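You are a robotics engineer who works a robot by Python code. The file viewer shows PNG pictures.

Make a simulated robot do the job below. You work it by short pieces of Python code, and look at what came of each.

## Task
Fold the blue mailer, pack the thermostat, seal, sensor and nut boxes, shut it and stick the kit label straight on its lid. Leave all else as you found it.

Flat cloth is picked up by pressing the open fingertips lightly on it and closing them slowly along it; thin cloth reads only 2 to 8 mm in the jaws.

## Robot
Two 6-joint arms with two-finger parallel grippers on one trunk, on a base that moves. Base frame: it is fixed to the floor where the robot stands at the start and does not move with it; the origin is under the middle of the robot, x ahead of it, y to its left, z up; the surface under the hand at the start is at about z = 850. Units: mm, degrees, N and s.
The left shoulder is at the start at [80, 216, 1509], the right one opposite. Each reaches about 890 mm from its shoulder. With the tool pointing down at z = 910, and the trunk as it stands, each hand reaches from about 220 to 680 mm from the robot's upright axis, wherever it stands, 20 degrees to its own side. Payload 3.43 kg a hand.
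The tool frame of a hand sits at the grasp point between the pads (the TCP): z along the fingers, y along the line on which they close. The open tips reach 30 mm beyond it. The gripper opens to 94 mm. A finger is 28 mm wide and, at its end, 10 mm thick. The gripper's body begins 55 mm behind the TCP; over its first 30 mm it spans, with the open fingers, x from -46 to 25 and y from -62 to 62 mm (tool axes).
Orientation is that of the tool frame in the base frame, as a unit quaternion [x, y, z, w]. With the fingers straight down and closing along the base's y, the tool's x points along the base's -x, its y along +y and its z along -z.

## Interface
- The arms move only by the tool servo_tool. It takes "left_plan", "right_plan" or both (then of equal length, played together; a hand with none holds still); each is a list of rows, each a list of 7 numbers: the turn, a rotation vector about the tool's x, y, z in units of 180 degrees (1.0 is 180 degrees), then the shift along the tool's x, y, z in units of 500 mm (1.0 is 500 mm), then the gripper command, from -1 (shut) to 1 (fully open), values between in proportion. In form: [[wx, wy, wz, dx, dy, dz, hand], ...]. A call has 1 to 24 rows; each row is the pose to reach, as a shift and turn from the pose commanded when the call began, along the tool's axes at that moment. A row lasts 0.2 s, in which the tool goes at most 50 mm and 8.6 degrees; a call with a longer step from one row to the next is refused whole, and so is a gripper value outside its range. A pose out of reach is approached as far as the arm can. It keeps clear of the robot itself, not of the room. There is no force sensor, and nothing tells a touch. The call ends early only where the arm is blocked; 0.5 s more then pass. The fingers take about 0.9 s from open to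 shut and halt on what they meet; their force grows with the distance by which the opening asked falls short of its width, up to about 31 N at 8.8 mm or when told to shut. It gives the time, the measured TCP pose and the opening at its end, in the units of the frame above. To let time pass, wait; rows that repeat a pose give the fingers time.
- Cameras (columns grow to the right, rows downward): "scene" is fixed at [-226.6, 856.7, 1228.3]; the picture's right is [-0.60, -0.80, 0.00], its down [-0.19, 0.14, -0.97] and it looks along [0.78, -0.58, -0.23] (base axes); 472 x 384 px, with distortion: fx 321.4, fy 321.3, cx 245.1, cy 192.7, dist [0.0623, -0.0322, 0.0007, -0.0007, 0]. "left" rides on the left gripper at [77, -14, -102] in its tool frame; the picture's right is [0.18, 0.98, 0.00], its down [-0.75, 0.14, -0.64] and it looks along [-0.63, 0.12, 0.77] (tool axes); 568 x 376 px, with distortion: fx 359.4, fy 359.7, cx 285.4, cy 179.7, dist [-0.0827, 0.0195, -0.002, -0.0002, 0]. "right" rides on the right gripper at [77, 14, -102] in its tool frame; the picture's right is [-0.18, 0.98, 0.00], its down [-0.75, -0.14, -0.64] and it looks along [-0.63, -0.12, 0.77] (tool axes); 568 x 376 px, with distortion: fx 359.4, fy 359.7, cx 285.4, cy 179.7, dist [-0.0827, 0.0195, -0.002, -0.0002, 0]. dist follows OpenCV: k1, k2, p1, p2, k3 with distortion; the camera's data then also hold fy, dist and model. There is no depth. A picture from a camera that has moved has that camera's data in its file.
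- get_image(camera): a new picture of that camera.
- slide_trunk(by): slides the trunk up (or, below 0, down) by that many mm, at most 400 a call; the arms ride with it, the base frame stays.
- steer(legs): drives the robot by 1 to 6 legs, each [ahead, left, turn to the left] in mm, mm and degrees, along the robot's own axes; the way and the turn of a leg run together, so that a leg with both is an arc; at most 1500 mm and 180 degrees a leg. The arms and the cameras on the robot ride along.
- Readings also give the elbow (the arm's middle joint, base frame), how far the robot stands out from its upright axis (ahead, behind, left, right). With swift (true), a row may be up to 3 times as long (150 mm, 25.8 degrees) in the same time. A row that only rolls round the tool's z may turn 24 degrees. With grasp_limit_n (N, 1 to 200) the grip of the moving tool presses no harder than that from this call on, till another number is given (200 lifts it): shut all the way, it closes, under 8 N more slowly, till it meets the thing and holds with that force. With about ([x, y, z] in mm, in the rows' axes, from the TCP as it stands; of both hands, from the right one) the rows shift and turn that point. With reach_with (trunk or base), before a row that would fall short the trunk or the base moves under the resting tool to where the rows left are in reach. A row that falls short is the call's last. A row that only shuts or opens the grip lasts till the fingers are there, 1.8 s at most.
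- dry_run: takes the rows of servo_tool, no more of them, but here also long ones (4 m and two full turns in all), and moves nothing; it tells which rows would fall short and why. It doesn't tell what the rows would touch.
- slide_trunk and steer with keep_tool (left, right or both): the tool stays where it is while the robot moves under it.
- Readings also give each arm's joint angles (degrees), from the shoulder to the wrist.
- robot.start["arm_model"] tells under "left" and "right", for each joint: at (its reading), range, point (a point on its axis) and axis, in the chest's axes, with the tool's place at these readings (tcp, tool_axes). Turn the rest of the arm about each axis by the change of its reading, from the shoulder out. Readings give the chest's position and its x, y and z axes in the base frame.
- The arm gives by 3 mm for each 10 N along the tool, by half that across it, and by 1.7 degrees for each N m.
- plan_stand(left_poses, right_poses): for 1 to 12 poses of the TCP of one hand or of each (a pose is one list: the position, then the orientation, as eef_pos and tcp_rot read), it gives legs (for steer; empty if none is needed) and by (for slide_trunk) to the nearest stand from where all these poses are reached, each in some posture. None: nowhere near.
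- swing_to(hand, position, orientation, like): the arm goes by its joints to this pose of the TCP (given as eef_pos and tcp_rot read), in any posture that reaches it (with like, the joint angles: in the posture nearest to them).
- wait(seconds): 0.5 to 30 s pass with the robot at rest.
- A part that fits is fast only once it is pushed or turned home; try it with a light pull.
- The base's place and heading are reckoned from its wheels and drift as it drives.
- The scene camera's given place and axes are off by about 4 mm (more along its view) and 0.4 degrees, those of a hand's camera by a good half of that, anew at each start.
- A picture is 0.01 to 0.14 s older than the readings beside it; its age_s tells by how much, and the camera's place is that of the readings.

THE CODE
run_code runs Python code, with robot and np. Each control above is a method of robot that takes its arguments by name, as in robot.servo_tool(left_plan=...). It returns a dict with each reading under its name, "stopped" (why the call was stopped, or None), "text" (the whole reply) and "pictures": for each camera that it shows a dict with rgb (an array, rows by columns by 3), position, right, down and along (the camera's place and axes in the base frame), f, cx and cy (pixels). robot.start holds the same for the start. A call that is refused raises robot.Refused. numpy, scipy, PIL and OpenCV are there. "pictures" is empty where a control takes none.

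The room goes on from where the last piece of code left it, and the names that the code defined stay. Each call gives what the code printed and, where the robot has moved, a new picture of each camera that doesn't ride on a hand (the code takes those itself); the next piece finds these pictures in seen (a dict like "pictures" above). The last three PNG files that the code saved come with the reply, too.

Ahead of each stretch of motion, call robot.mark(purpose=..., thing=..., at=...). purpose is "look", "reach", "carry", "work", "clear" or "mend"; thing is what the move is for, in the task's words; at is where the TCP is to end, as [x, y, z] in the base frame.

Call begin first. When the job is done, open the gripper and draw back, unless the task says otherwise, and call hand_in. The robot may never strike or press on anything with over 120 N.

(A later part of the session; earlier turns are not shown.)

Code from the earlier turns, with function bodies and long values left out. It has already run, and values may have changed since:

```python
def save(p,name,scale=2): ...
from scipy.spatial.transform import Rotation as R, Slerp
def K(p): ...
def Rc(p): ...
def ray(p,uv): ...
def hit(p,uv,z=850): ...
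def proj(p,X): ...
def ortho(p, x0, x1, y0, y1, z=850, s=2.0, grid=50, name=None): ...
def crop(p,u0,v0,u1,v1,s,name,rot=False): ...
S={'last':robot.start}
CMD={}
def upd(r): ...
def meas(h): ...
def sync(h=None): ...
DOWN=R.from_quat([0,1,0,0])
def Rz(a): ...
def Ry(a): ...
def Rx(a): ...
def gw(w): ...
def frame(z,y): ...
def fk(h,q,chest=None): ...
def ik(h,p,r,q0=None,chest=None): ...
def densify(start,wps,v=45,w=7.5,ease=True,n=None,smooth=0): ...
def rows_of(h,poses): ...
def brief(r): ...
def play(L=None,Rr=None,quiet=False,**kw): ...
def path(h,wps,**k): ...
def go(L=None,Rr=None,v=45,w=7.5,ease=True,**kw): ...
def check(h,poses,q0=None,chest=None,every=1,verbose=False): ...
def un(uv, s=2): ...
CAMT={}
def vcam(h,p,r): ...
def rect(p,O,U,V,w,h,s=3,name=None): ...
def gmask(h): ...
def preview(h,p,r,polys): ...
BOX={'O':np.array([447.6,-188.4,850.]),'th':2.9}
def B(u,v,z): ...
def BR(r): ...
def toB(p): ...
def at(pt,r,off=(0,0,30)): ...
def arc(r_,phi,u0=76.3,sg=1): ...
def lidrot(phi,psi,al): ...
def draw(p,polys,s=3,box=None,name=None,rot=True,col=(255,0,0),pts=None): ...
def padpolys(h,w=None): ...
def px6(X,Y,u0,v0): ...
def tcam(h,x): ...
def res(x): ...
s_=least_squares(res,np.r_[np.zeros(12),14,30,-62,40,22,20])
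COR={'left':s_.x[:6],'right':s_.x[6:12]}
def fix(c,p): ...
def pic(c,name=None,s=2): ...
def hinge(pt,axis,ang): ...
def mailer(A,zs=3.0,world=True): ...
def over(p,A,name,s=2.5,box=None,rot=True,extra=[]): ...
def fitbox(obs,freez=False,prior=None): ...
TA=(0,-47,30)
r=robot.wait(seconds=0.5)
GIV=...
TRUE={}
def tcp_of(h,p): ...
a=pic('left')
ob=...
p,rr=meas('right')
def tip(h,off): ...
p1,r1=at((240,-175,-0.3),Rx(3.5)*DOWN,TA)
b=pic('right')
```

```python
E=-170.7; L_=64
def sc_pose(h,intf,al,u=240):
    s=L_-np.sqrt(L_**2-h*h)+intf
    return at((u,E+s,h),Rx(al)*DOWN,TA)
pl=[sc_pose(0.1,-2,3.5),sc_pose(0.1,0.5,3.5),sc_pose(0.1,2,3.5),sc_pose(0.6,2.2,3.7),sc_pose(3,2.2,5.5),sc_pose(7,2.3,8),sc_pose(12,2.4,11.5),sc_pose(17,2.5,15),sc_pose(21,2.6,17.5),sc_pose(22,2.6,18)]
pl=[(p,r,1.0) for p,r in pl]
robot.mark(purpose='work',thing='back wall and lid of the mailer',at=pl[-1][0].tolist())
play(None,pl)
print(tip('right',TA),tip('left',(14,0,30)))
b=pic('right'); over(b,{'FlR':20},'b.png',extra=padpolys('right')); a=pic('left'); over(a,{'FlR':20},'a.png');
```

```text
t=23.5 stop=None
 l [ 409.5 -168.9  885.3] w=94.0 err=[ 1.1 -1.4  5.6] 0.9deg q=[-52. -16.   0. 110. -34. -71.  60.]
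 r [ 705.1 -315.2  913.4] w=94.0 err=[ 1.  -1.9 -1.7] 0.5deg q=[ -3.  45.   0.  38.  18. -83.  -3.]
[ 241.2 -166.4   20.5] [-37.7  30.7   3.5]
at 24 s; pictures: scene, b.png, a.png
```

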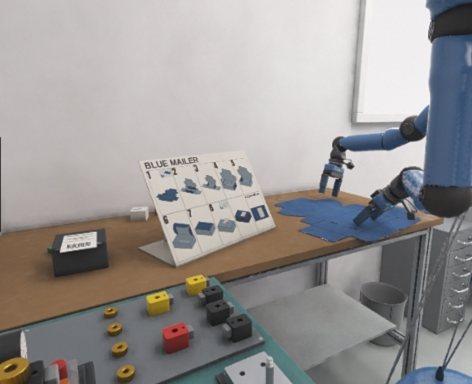

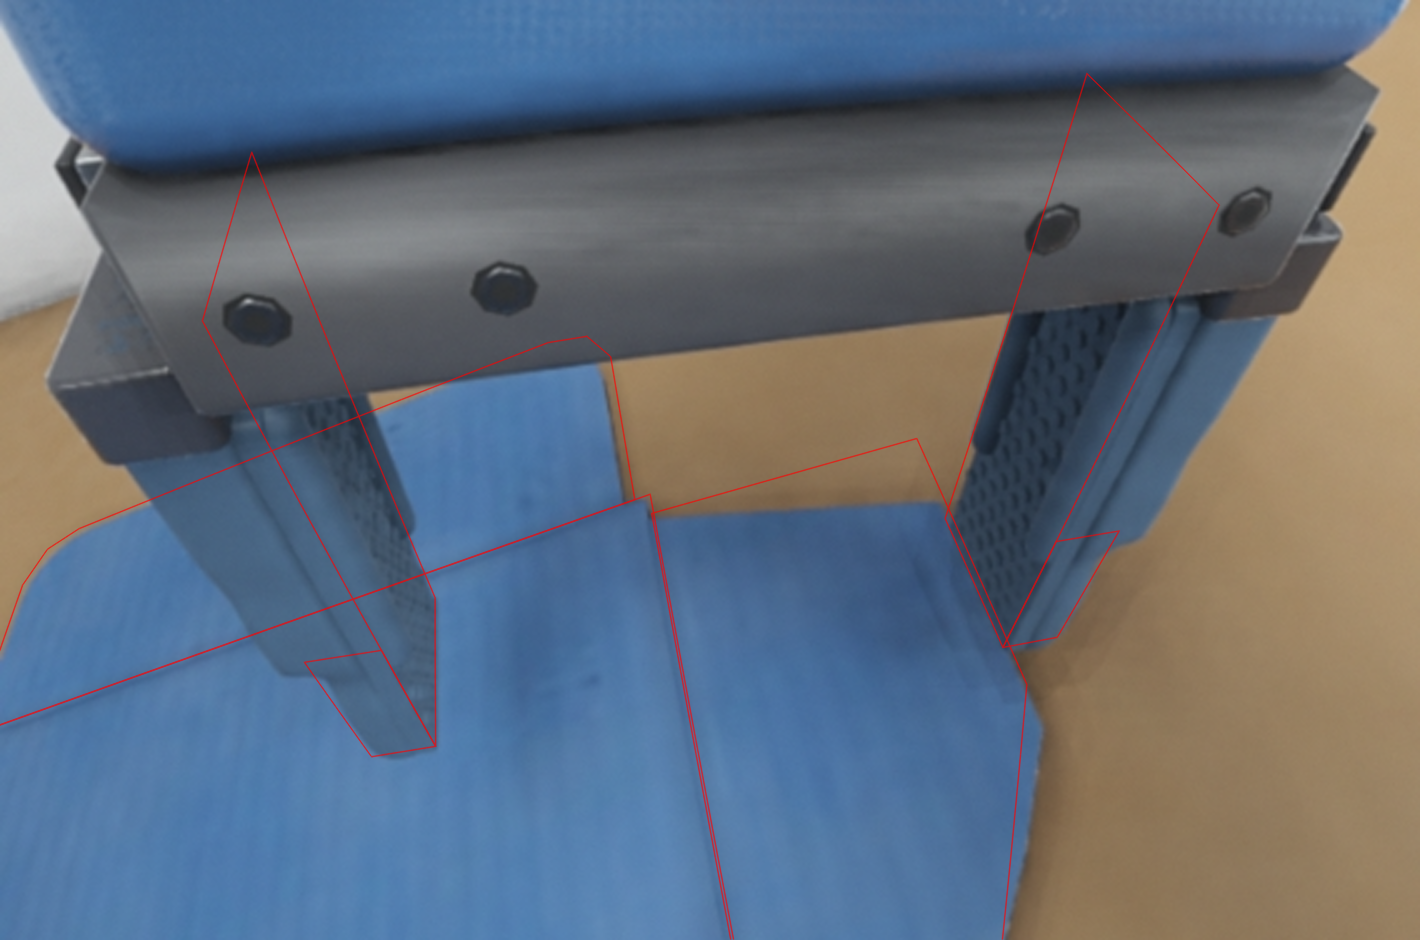

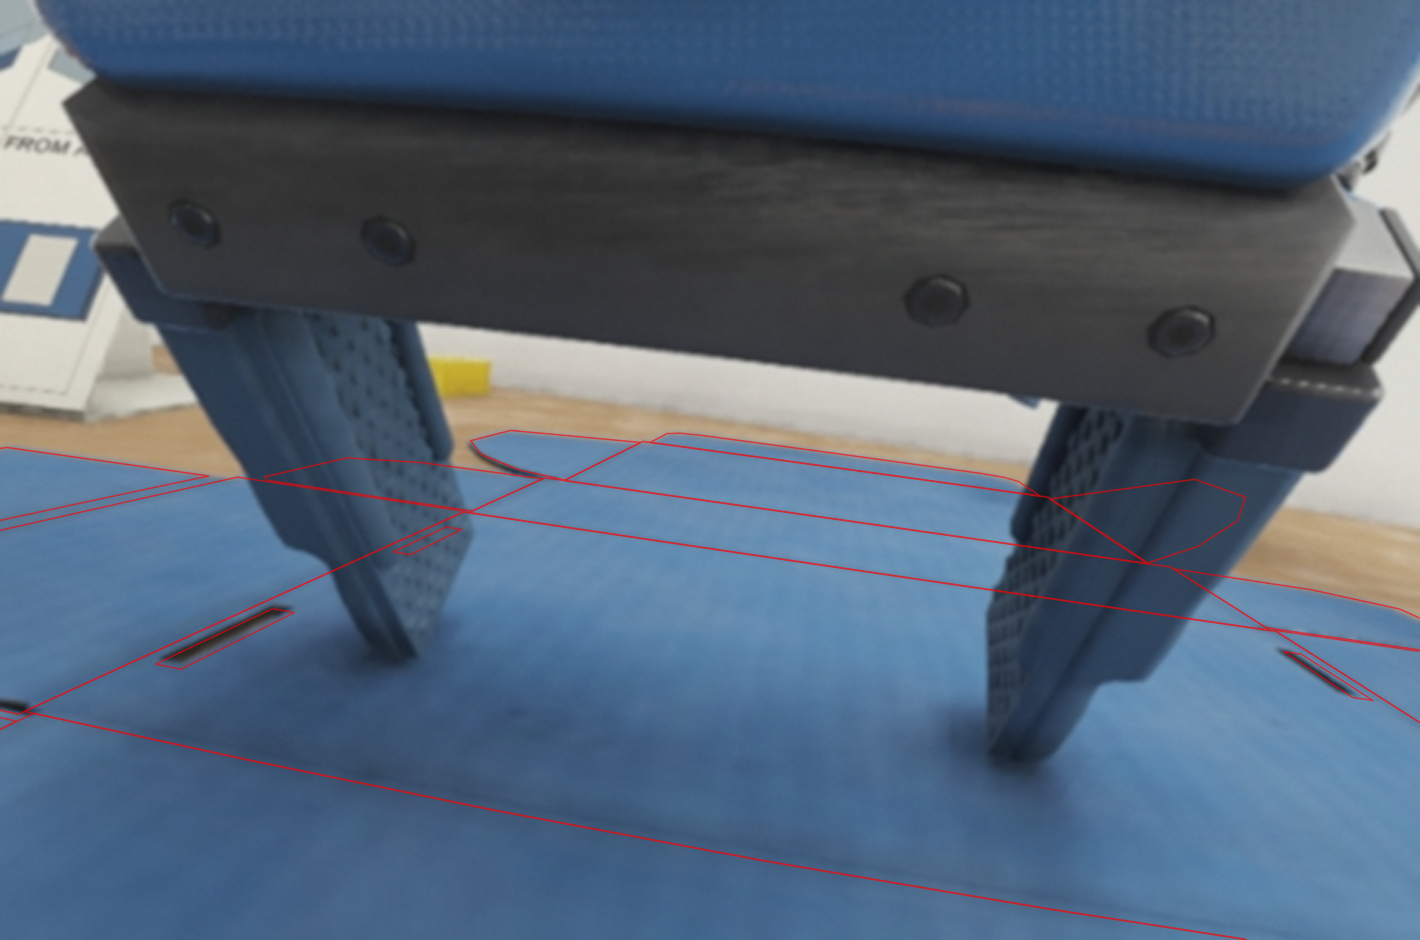

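```python
def sync2(h,p):
    m=meas(h); t=tcp_of(h,p); print('reading vs picture',np.round(m[0]-t[0],1),np.round((m[1]*t[1].inv()).as_rotvec(degrees=True),2))
    CMD[h]=((m[0]+t[0])/2,R.concatenate([m[1],t[1]]).mean())
print([toB(x) for x in hit(b,un([[942,503],[1043,727],[648,499]],2.5),853)])
sync2('right',b)
robot.mark(purpose='mend',thing='back wall and lid of the mailer',at=sc_pose(0,4,3.5)[0].tolist())
pl=path('right',[sc_pose(6,-5,5)+(None,12),sc_pose(0.2,-4,3.5)+(None,4)],ease=False)+[sc_pose(0.2,i,3.5)+(1.0,) for i in (-1,2,4)]
play(None,pl)
print(tip('right',TA),tip('left',(14,0,30)))
b=pic('right'); over(b,{},'b.png',s=5,box=(100,60,330,220),extra=padpolys('right')); print(toB(tcp_of('right',b)[0]+tcp_of('right',b)[1].apply(TA)))
```

```text
[array([ 270.3, -169.4,    3. ]), array([ 218.2, -169.8,    3. ]), array([ 298.3, -106.4,    3. ])]
reading vs picture [ 1.1  0.3 -0. ] [-0.1 -0.1  0.1]
t=25.6 stop=None
 l [ 409.4 -168.9  885.3] w=94.0 err=[ 1.  -1.4  5.6] 0.9deg q=[-52. -16.   0. 110. -34. -71.  60.]
 r [ 704.6 -308.4  883.5] w=94.0 err=[ 0.8 -2.3  0.5] 0.2deg q=[ -9.  49.   0.  26.   4. -74.   4.]
[ 240.9 -169.     0.7] [-37.8  30.7   3.5]
[ 240.4 -168.5    1.8]
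at 26 s; pictures: scene, b.png
```

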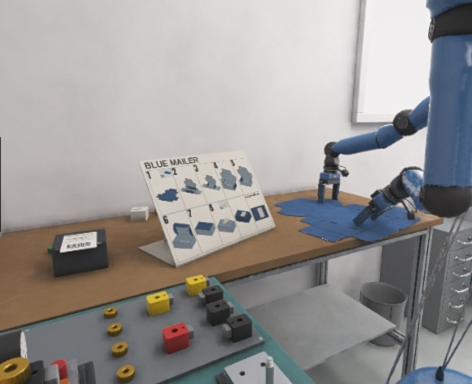

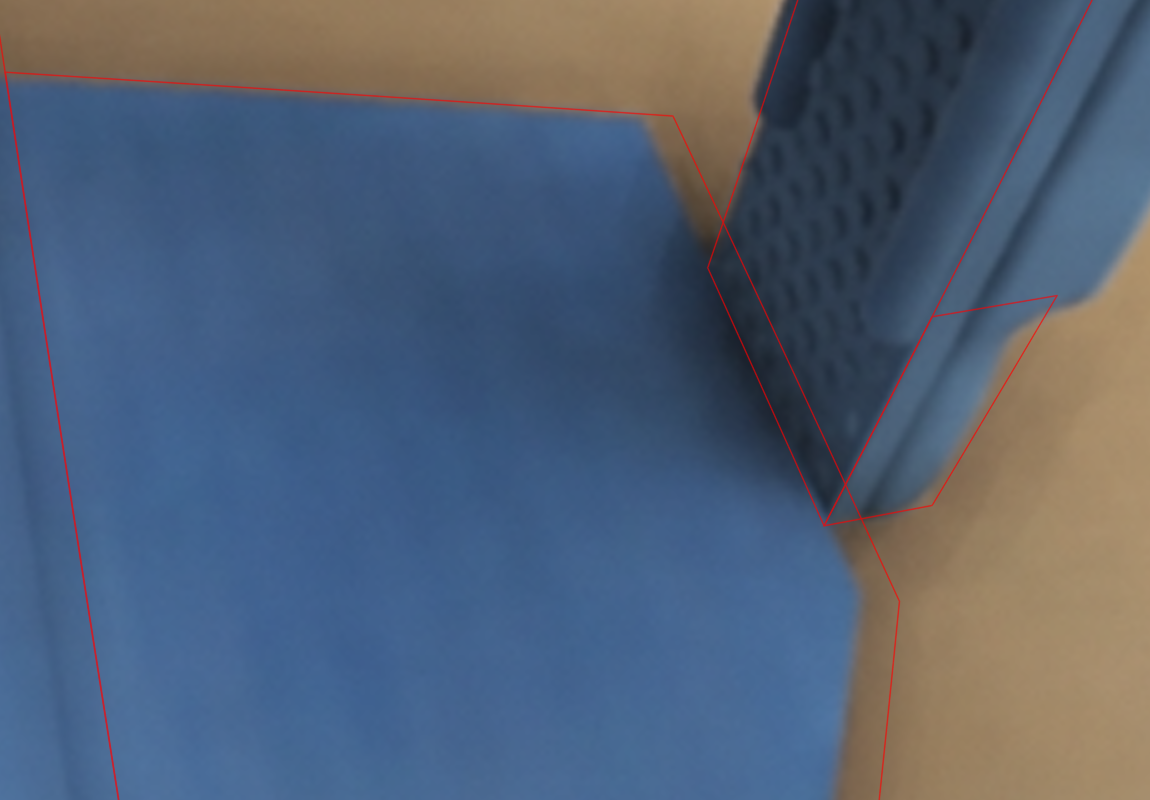

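```python
pl=[sc_pose(0.7,5.5,3.7),sc_pose(3,7,5.5),sc_pose(8,8,9),sc_pose(14,8.8,13),sc_pose(20,9.3,17),sc_pose(24,9.5,20)]
pl=[(p,r,1.0) for p,r in pl]
robot.mark(purpose='work',thing='back wall and lid of the mailer',at=pl[-1][0].tolist())
play(None,pl)
print(tip('right',TA),tip('left',(14,0,30)))
b=pic('right'); over(b,{'FlR':20},'b.png',extra=padpolys('right')); a=pic('left'); over(a,{'FlR':20},'a.png');
```

```text
t=27.8 stop=None
 l [ 408.3 -167.2  885.4] w=94.1 err=[-0.1  0.3  5.7] 1.0deg q=[-52. -16.   0. 110. -34. -72.  60.]
 r [ 705.6 -307.5  917.2] w=94.0 err=[ 1.8 -0.4 -1.1] 0.3deg q=[ -3.  46.   0.  37.  20. -83.  -2.]
[ 241.6 -156.9   22.8] [-38.9  32.6   3.5]
at 28 s; pictures: scene, b.png, a.png
```

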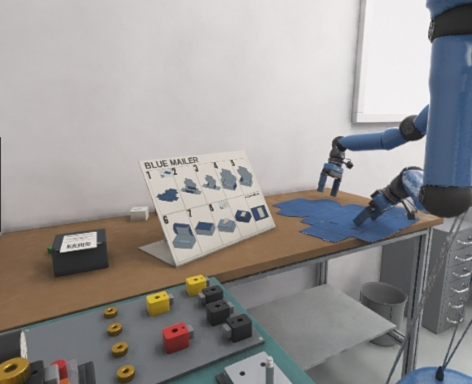

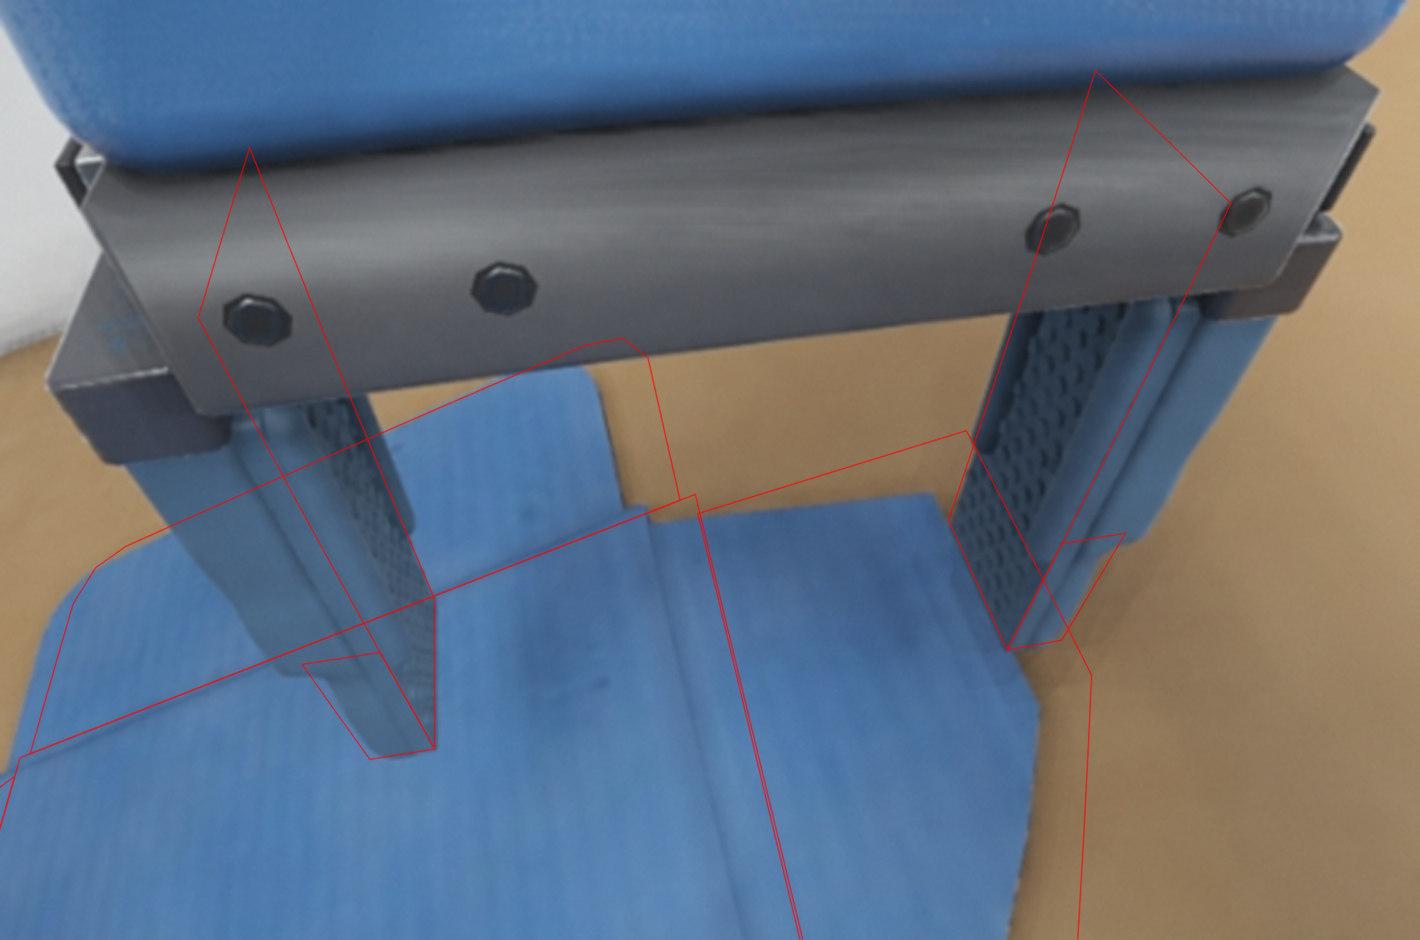

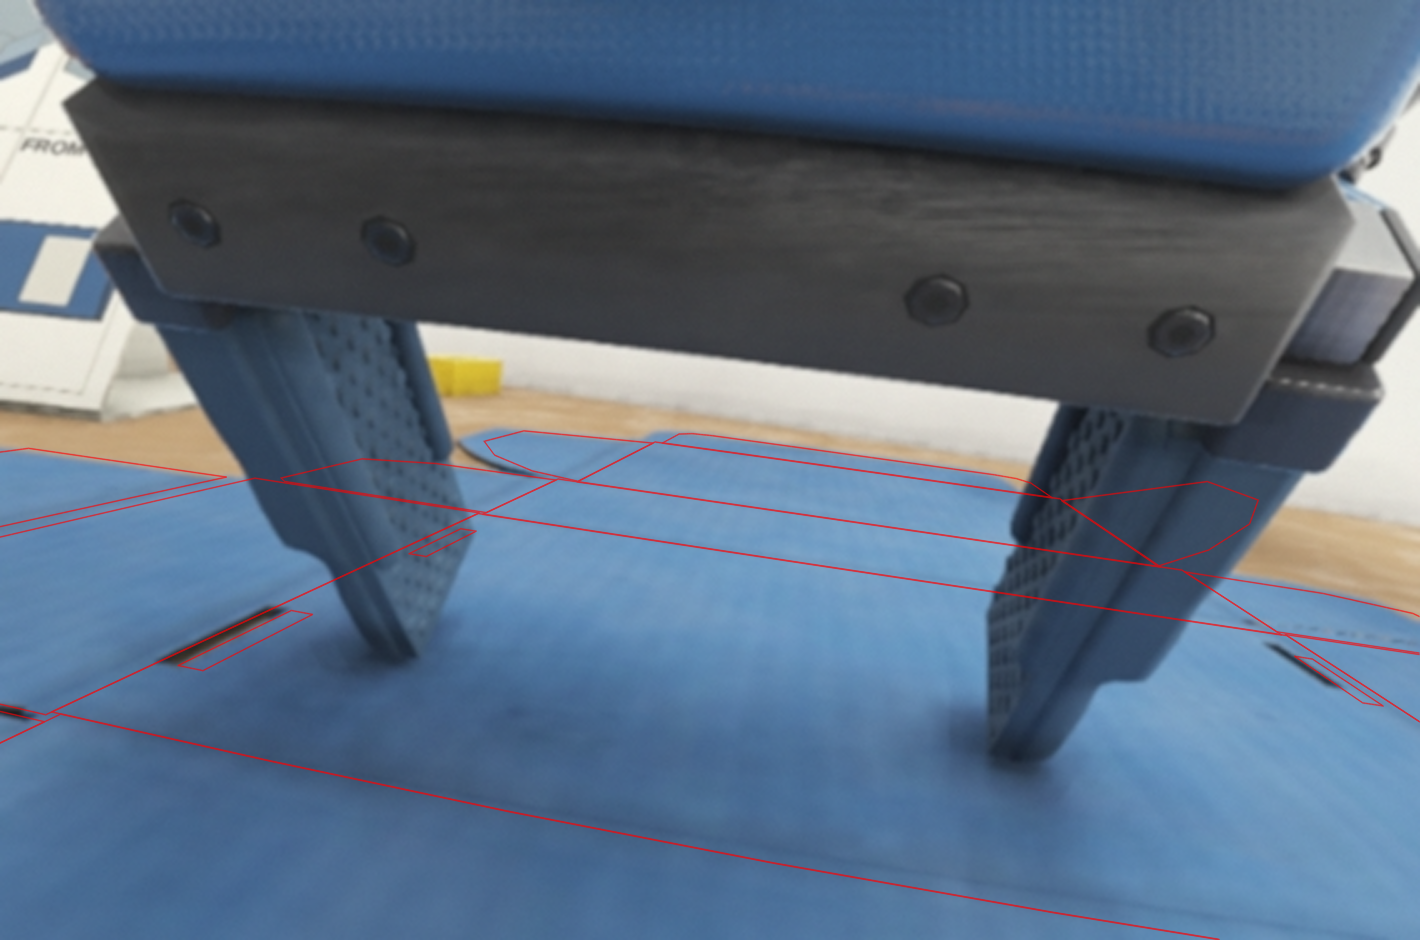

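```python
ob=[(b,un(uv,2.5),X) for uv,X in [((646,506),(298.3,-106.6,3)),((18,765),(298.3,106.6,3))]]
ob+=[(a,un(uv,2.5),X) for uv,X in [((168,660),(-55.5,110.3,3)),((280,608),(-24.5,110.3,3)),((1337,685),(24.5,-110.3,3)),((1272,646),(55.5,-110.3,3))]]
fitbox(ob)
for z in (853,863,873): print(z,[toB(x) for x in hit(b,un([[933,492],[1040,708],[652,522]],2.5),z)])
print(tip('right',TA))
over(b,{},'b.png',extra=padpolys('right'));
s=pic('scene'); over(s,{},'a.png',s=8,box=(265,160,425,255),rot=False);
```

```text
box [ 460.1 -191.5    3.8    0. ] res [-3.2  2.2  9.  -1.1 -0.2 -0.1 -0.1  0.8  0.4 -3.1  0.6 -0.8  0. ]
853 [array([ 271., -168.,    3.]), array([ 218.5, -168.7,    3. ]), array([ 292.3, -104.9,    3. ])]
863 [array([ 264.2, -166.9,   13. ]), array([ 214.9, -167.6,   13. ]), array([ 284.2, -107.7,   13. ])]
873 [array([ 257.4, -165.8,   23. ]), array([ 211.3, -166.4,   23. ]), array([ 276.1, -110.4,   23. ])]
[ 236.6 -165.8   22.8]
at 28 s; pictures: b.png, a.png
```

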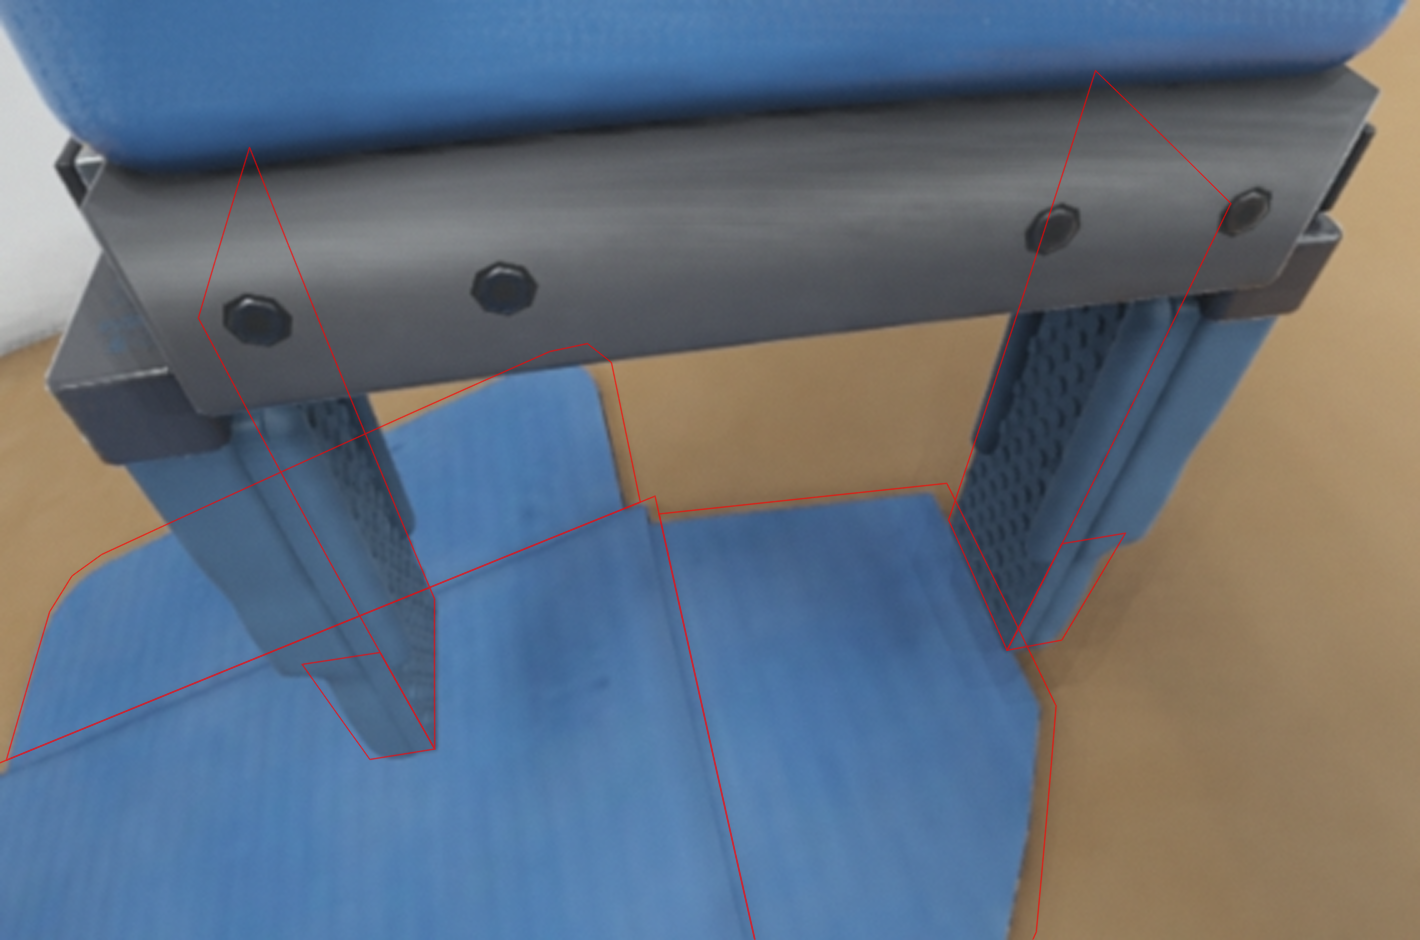

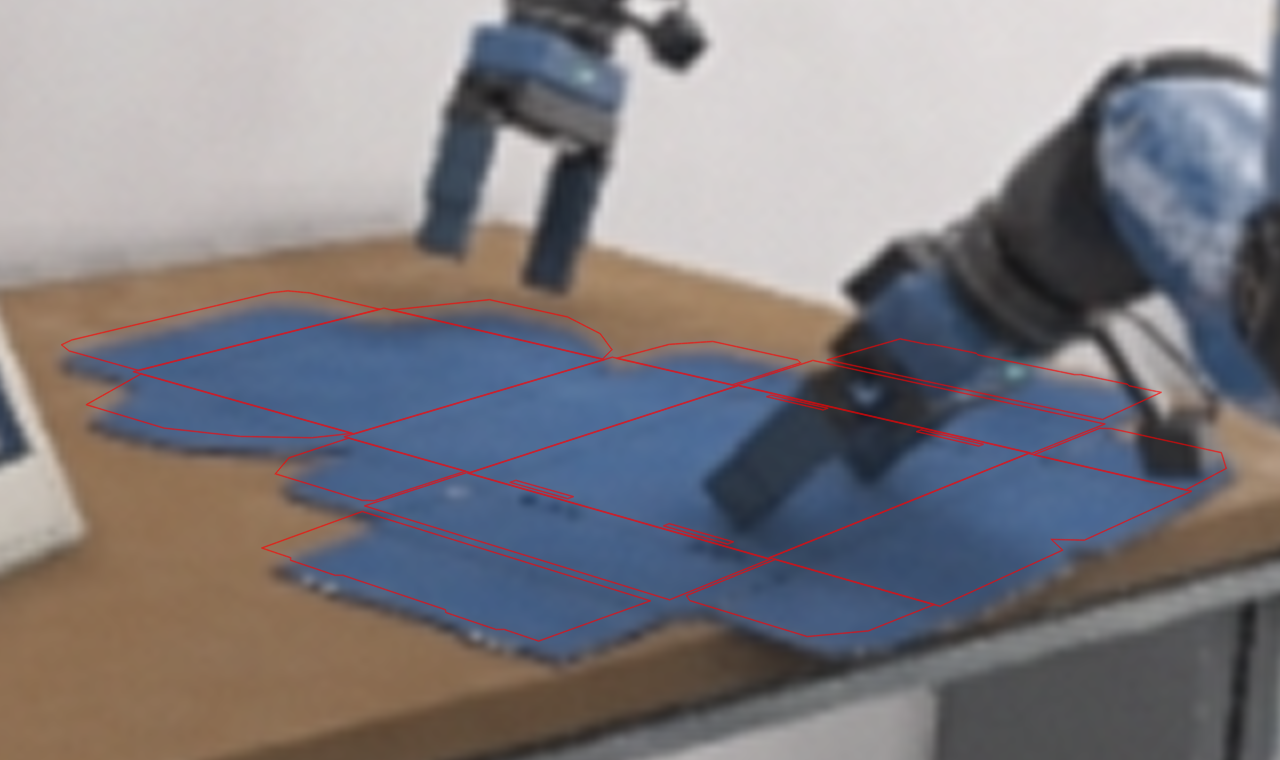

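```python
ob=[(b,un(uv,2.5),X) for uv,X in [((646,506),(298.3,-106.6,3)),((933,492),(270.3,-170.7,3)),((1040,708),(218.2,-170.7,3))]]
ob+=[(a,un(uv,2.5),X) for uv,X in [((168,660),(-55.5,110.3,3)),((280,608),(-24.5,110.3,3)),((1337,685),(24.5,-110.3,3)),((1272,646),(55.5,-110.3,3))]]
fitbox(ob); print([toB(x) for x in hit(b,un([[933,492],[1040,708]],2.5),853)])
E=-170.5
def scp(h,s,al,u=235,psi=0,phi=0): return at((u,E+s,h),Ry(-phi)*Rz(psi)*Rx(al)*DOWN,TA)+(1.0,)
SC=[scp(0.2,1,3.5),scp(0.5,3.8,4),scp(5,6,12),scp(10,8.5,20),scp(15,11.5,28),scp(20,15.5,36),scp(25,20.5,44,234,-1,1),scp(30,27,51.5,233,-3,3),scp(36,34,58.5,232,-6,6),scp(43,40,65,230,-9,10),scp(48,43,68,229,-10,13)]
check('right',SC,verbose=True);
print([round(np.degrees((SC[i][1].inv()*SC[i+1][1]).magnitude()),1) for i in range(len(SC)-1)])
```

```text
box [ 459.4 -192.1    4.4    0. ] res [ 0.4  1.1 -0.9  0.7 -0.3  1.5  0.6 -2.1  0.7 -0.5  0.3 -3.   0.9 -0.6  0. ]
[array([ 270.1, -170.1,    3. ]), array([ 217.6, -170.3,    3. ])]
0 [ 703. -298.  883.] [-10.  50.   0.  24.   4. -74.   4.] 0.0
1 [ 703. -296.  884.] [-10.  50.   0.  25.   4. -74.   4.] 0.0
2 [ 703. -299.  894.] [ -7.  47.   0.  31.  12. -78.  -1.] 0.0
3 [ 703. -302.  904.] [ -4.  47.   0.  32.  20. -80.  -5.] 0.0
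4 [ 704. -305.  914.] [ -1.  48.   0.  30.  28. -81.  -9.] 0.0
5 [ 704. -308.  922.] [  2.  51.   0.  22.  36. -80. -15.] 0.0
6 [ 702. -311.  929.] [  4.  55.   0.  12.  45. -78. -22.] 0.1
7 [ 700. -312.  935.] [  6.  56.   0.   6.  53. -77. -29.] 0.0
8 [ 695. -312.  941.] [  8.  56.   0.   2.  62. -77. -36.] 1.9
9 [ 689. -313.  947.] [  9.  54.   0.   2.  70. -79. -43.] 5.3
10 [ 684. -313.  951.] [ 10.  53.   0.   2.  74. -80. -47.] 6.6
11 [ 684. -313.  951.] [ 10.  53.   0.   2.  74. -80. -47.] 6.6
right worst 6.6 min [-10.  47.   0.   2.   4. -81. -47.] max [ 10.  56.   0.  32.  74. -74.   4.] maxstep 9.0
[np.float64(0.5), np.float64(8.0), np.float64(8.0), np.float64(8.0), np.float64(8.0), np.float64(8.1), np.float64(8.1), np.float64(8.4), np.float64(8.6), np.float64(4.7)]
at 28 s; pictures: none, as the robot has not moved
```

```python
def chest(dz=0): return (np.array(S['last']['chest position'])+[0,0,dz],np.array(S['last']['chest axes']).T)
def lidpose(phi,psi,al,g,r_=158,din=40,gam=0):
    # finger tips din mm inside the flap's edge
    u,z=arc(r_,phi); rr=lidrot(phi,psi,al)
    return at((u,-170.5+din,z),rr,(0,0,30))+(g,)
for dz in (-30,-50):
    print(dz); check('right',SC[-4:]+[lidpose(38,-12,80,1),lidpose(60,-12,82,-1),lidpose(90,-5,87,-1),lidpose(110,5,90,-1),lidpose(125,10,92,-1),lidpose(135,15,92,-1)],chest=chest(dz),verbose=True)
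    print(ik('left',*CMD['left'],chest=chest(dz)))
```

```text
-30
0 [ 700. -312.  935.] [  6.  44.   0.  37.  51. -89. -14.] 0.0
1 [ 695. -312.  941.] [  8.  40.   0.  41.  59. -88. -16.] 0.0
2 [ 689. -313.  947.] [  9.  36.   0.  45.  67. -87. -19.] 0.0
3 [ 684. -313.  951.] [ 10.  34.   0.  46.  71. -87. -22.] 0.0
4 [ 664. -336.  949.] [ 14.  39.   0.  24.  88. -93. -64.] 0.0
5 [ 620. -340.  985.] [ 15.  26.   0.  50.  94. -99. -72.] 0.0
6 [ 546. -346. 1007.] [  18.   18.    0.   68.   94. -110.  -93.] 0.0
7 [ 493. -350. 1002.] [  20.    9.    0.   85.   87. -114. -107.] 0.0
8 [ 455. -353.  986.] [  23.    2.    0.   93.   82. -114. -123.] 0.0
9 [ 431. -354.  969.] [  26.   -4.    0.   99.   79. -112. -135.] 0.0
10 [ 431. -354.  969.] [  26.   -4.    0.   99.   79. -112. -135.] 0.0
right worst 0.0 min [   6.   -4.    0.   24.   51. -114. -135.] max [ 26.  44.   0.  99.  94. -87. -14.] maxstep 42.0
(array([-51. , -16.3,   0. , 114.9, -32.6, -75.1,  56.1]), np.float64(4.38007334496716e-11))
-50
0 [ 700. -312.  935.] [  6.  42.   0.  44.  51. -92. -10.] 0.0
1 [ 695. -312.  941.] [  8.  39.   0.  47.  59. -91. -12.] 0.0
2 [ 689. -313.  947.] [  9.  35.   0.  51.  67. -89. -15.] 0.0
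3 [ 684. -313.  951.] [ 10.  33.   0.  52.  71. -88. -18.] 0.0
4 [ 664. -336.  949.] [ 14.  34.   0.  37.  88. -93. -55.] 0.0
5 [ 620. -340.  985.] [ 15.  25.   0.  56.  95. -98. -67.] 0.0
6 [ 546. -346. 1007.] [  18.   17.    0.   72.   95. -110.  -88.] 0.0
7 [ 493. -350. 1002.] [  20.    9.    0.   89.   88. -114. -104.] 0.0
8 [ 455. -353.  986.] [  23.    2.    0.   97.   84. -115. -119.] 0.0
9 [ 431. -354.  969.] [  26.   -4.    0.  102.   81. -113. -131.] 0.0
10 [ 431. -354.  969.] [  26.   -4.    0.  102.   81. -113. -131.] 0.0
right worst 0.0 min [   6.   -4.    0.   37.   51. -115. -131.] max [ 26.  42.   0. 102.  95. -88. -10.] maxstep 38.0
(array([-51. , -16.1,   0. , 118.3, -32.1, -78.2,  54.1]), np.float64(7.95728006180268e-13))
at 28 s; pictures: none, as the robot has not moved
```

```python
robot.mark(purpose='reach',thing='back wall and lid of the mailer',at=CMD['right'][0].tolist())
r=robot.slide_trunk(by=-45,keep_tool='both'); upd(r); brief(r); print(r['chest position'])
print(tip('right',TA),tip('left',(14,0,30)))
a=pic('left'); b=pic('right'); over(a,{},'a.png'); over(b,{},'b.png',extra=padpolys('right'));
for h,p_ in (('left',a),('right',b)): print(tcp_of(h,p_)[0],(tcp_of(h,p_)[1]*CMD[h][1].inv()).as_rotvec(degrees=True))
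```

```text
t=29.1 stop=None
 l [ 408.  -167.2  885.4] w=94.1 err=[-0.4  0.3  5.7] 0.9deg q=[-52. -16.   0. 118. -33. -78.  56.]
 r [ 705.4 -307.7  917.2] w=94.0 err=[ 1.6 -0.6 -1.1] 0.3deg q=[ -3.  43.   0.  49.  20. -92.   1.]
[37.2, -190.9, 1370.6]
[ 235.5 -167.8   22.8] [-40.4  28.5   3.5]
[ 408.8 -167.6  885.8] [-0.1 -0.7  0.4]
[ 705.3 -307.5  916.4] [ 0.2  0.  -0.3]
at 29 s; pictures: scene, a.png, b.png
```

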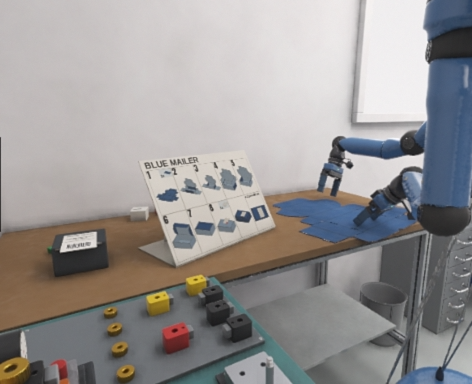

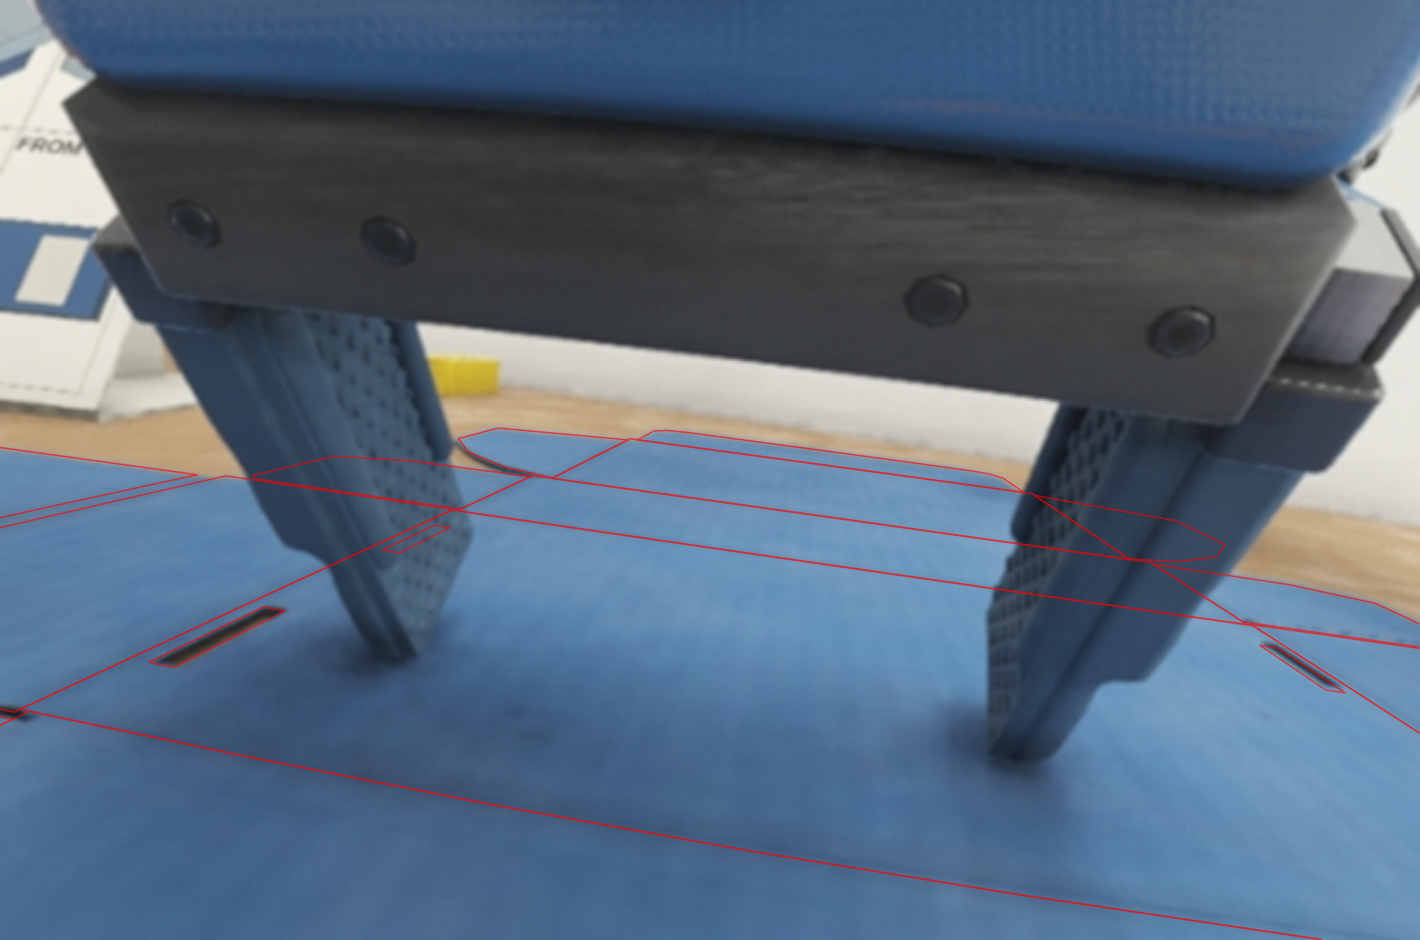

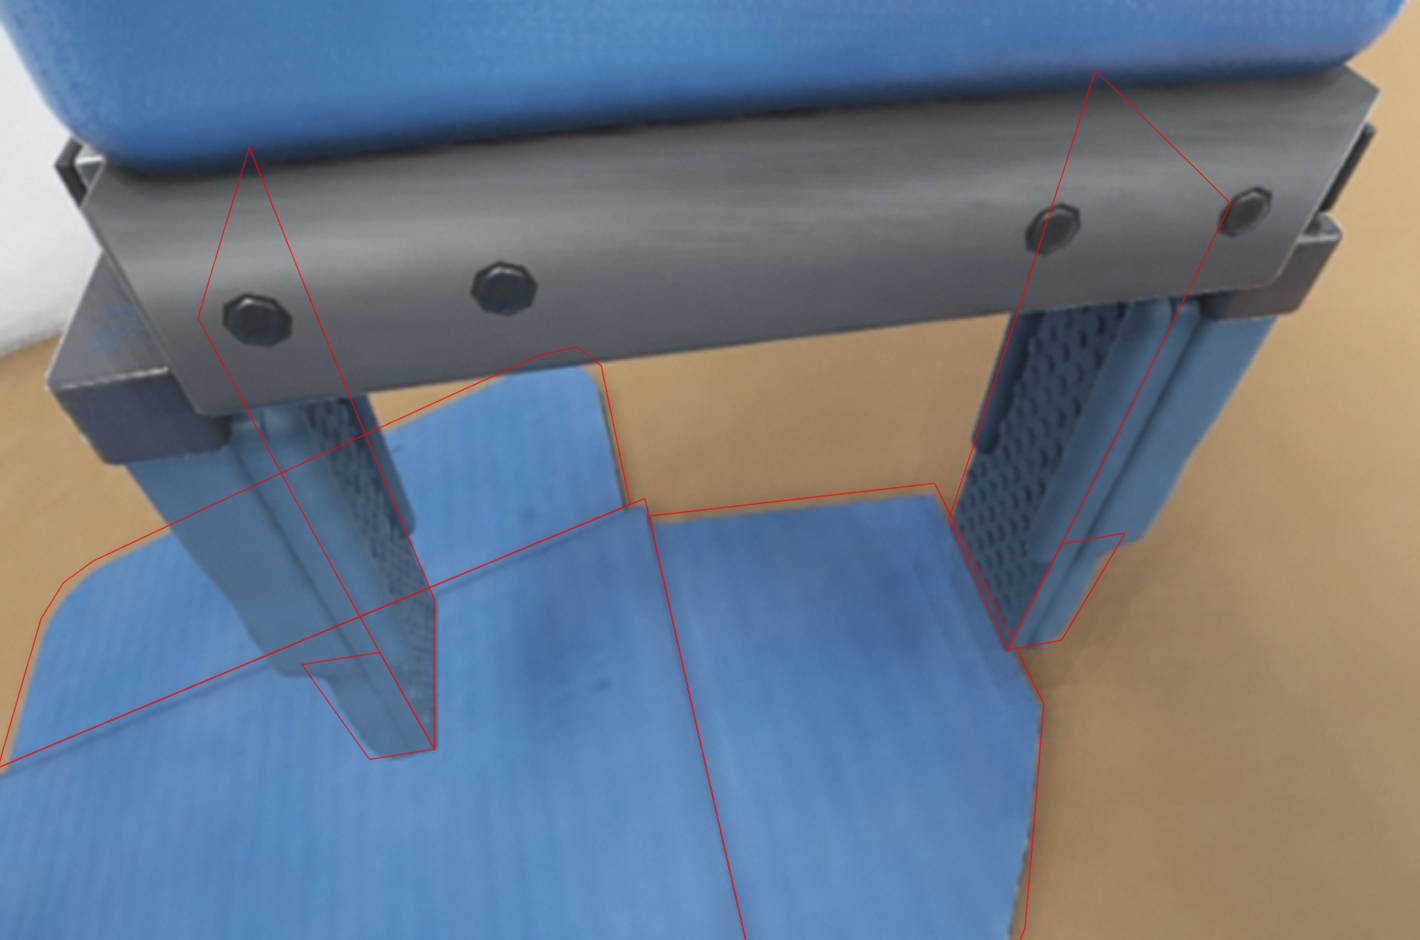

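```python
def up(ps,dz): return [(p+[0,0,dz],r,g) for p,r,g in ps]
SC=[scp(0.2,1,3.5),scp(0.5,3.8,4),scp(5,6,12),scp(10,8.5,20),scp(15,11.5,28),scp(20,15.5,36),scp(25,20.5,44,234,-1,1),scp(30,27,51.5,233,-3,3),scp(36,34,58,232,-6,6),scp(43,40,64,230,-9,10),scp(48,43,68,229,-10,13)]
pl=path('right',[scp(7,-6,6)[:2]+(None,12),scp(0.6,-4,3.5)[:2]+(None,5)],ease=False)+up(SC,0.7)
robot.mark(purpose='work',thing='back wall and lid of the mailer',at=pl[-1][0].tolist())
play(None,pl)
print(tip('right',TA),tip('left',(14,0,30)))
b=pic('right'); over(b,{},'b.png'); s=pic('scene'); crop(s,255,130,435,260,7,'a.png')
```

```text
t=33.6 stop=None
 l [ 406.3 -167.5  884.7] w=94.1 err=[-2.1 -0.   5. ] 0.9deg q=[-52. -16.   0. 118. -33. -78.  56.]
 r [ 686.2 -312.3  950.8] w=94.0 err=[ 2.   0.5 -0.9] 0.1deg q=[ 10.  34.   0.  49.  71. -88. -20.]
[ 231.  -127.2   47.8] [-42.1  28.4   2.8]
at 34 s; pictures: scene, b.png, a.png
```

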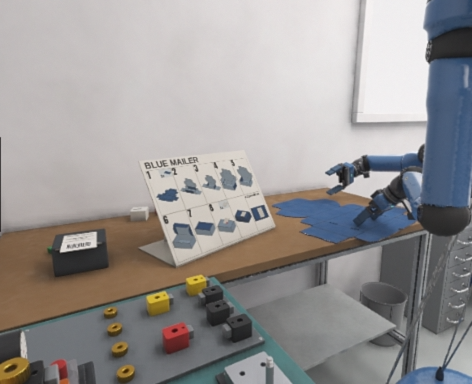

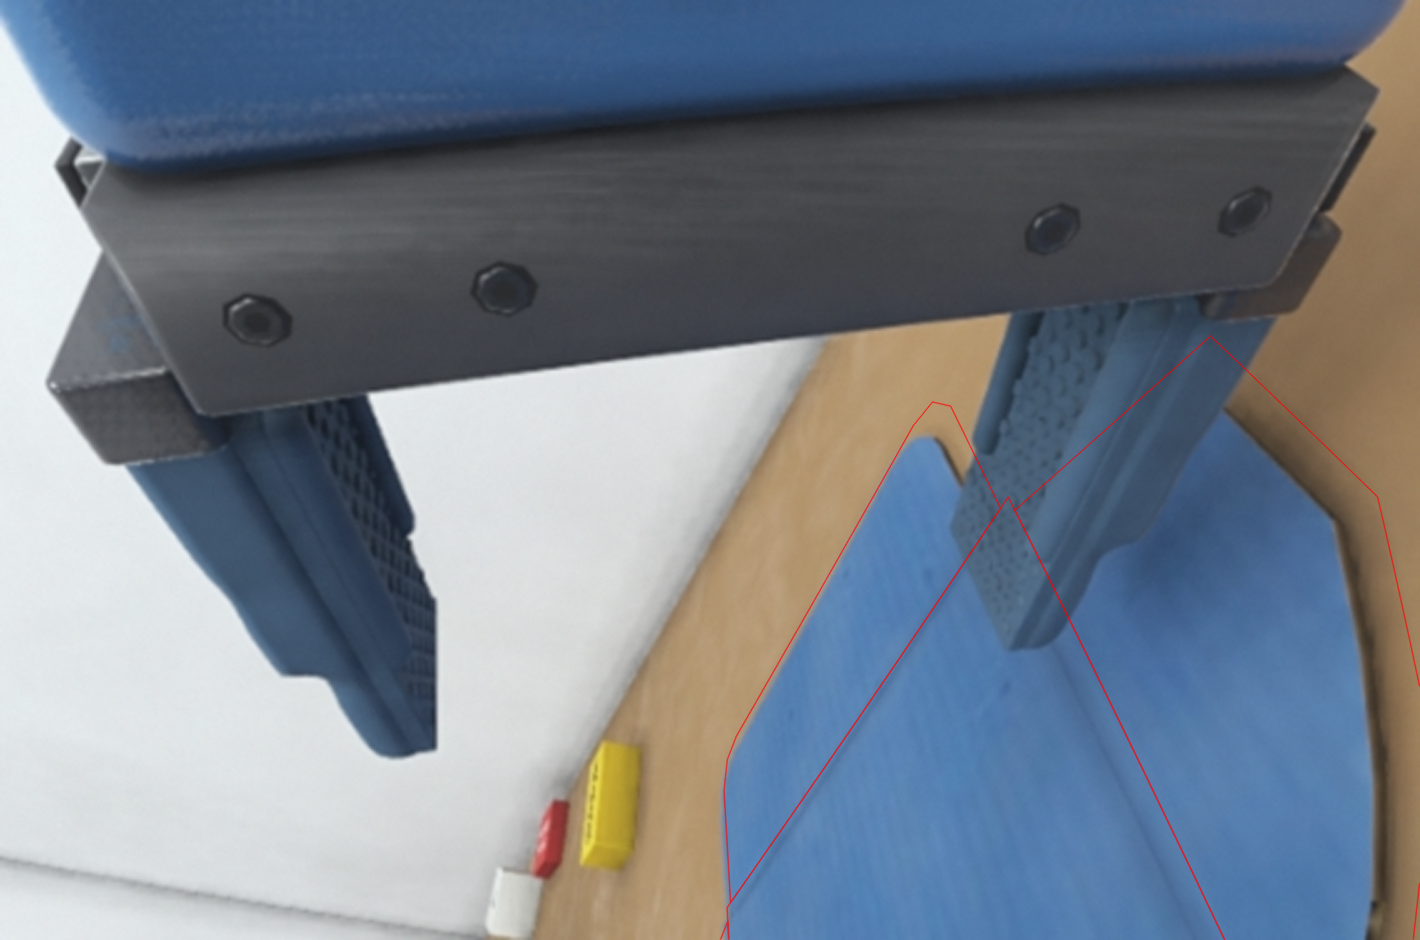

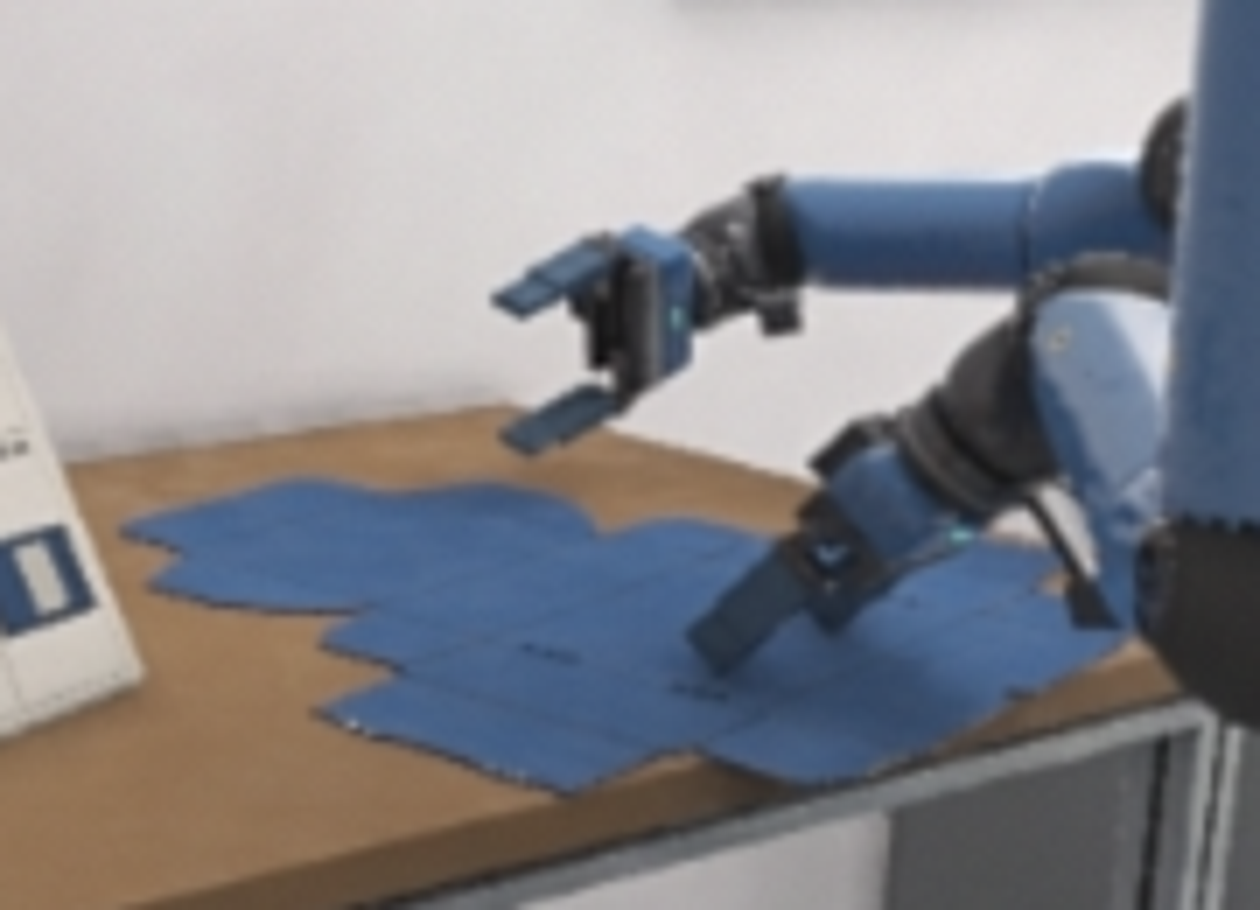

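```python
print([toB(x) for x in hit(b,un([[1334,519]],2.5),853)])
a=pic('left','a.png',2.5)
ortho(b,560,860,-380,-60,z=853,s=3.5,grid=20,name='b.png')
LOOKB=b
crop(b,280,0,400,90,10,'c.png',rot=True)
```

```text
[array([ 221.1, -164.2,    3. ])]
at 34 s; pictures: a.png, b.png, c.png
```

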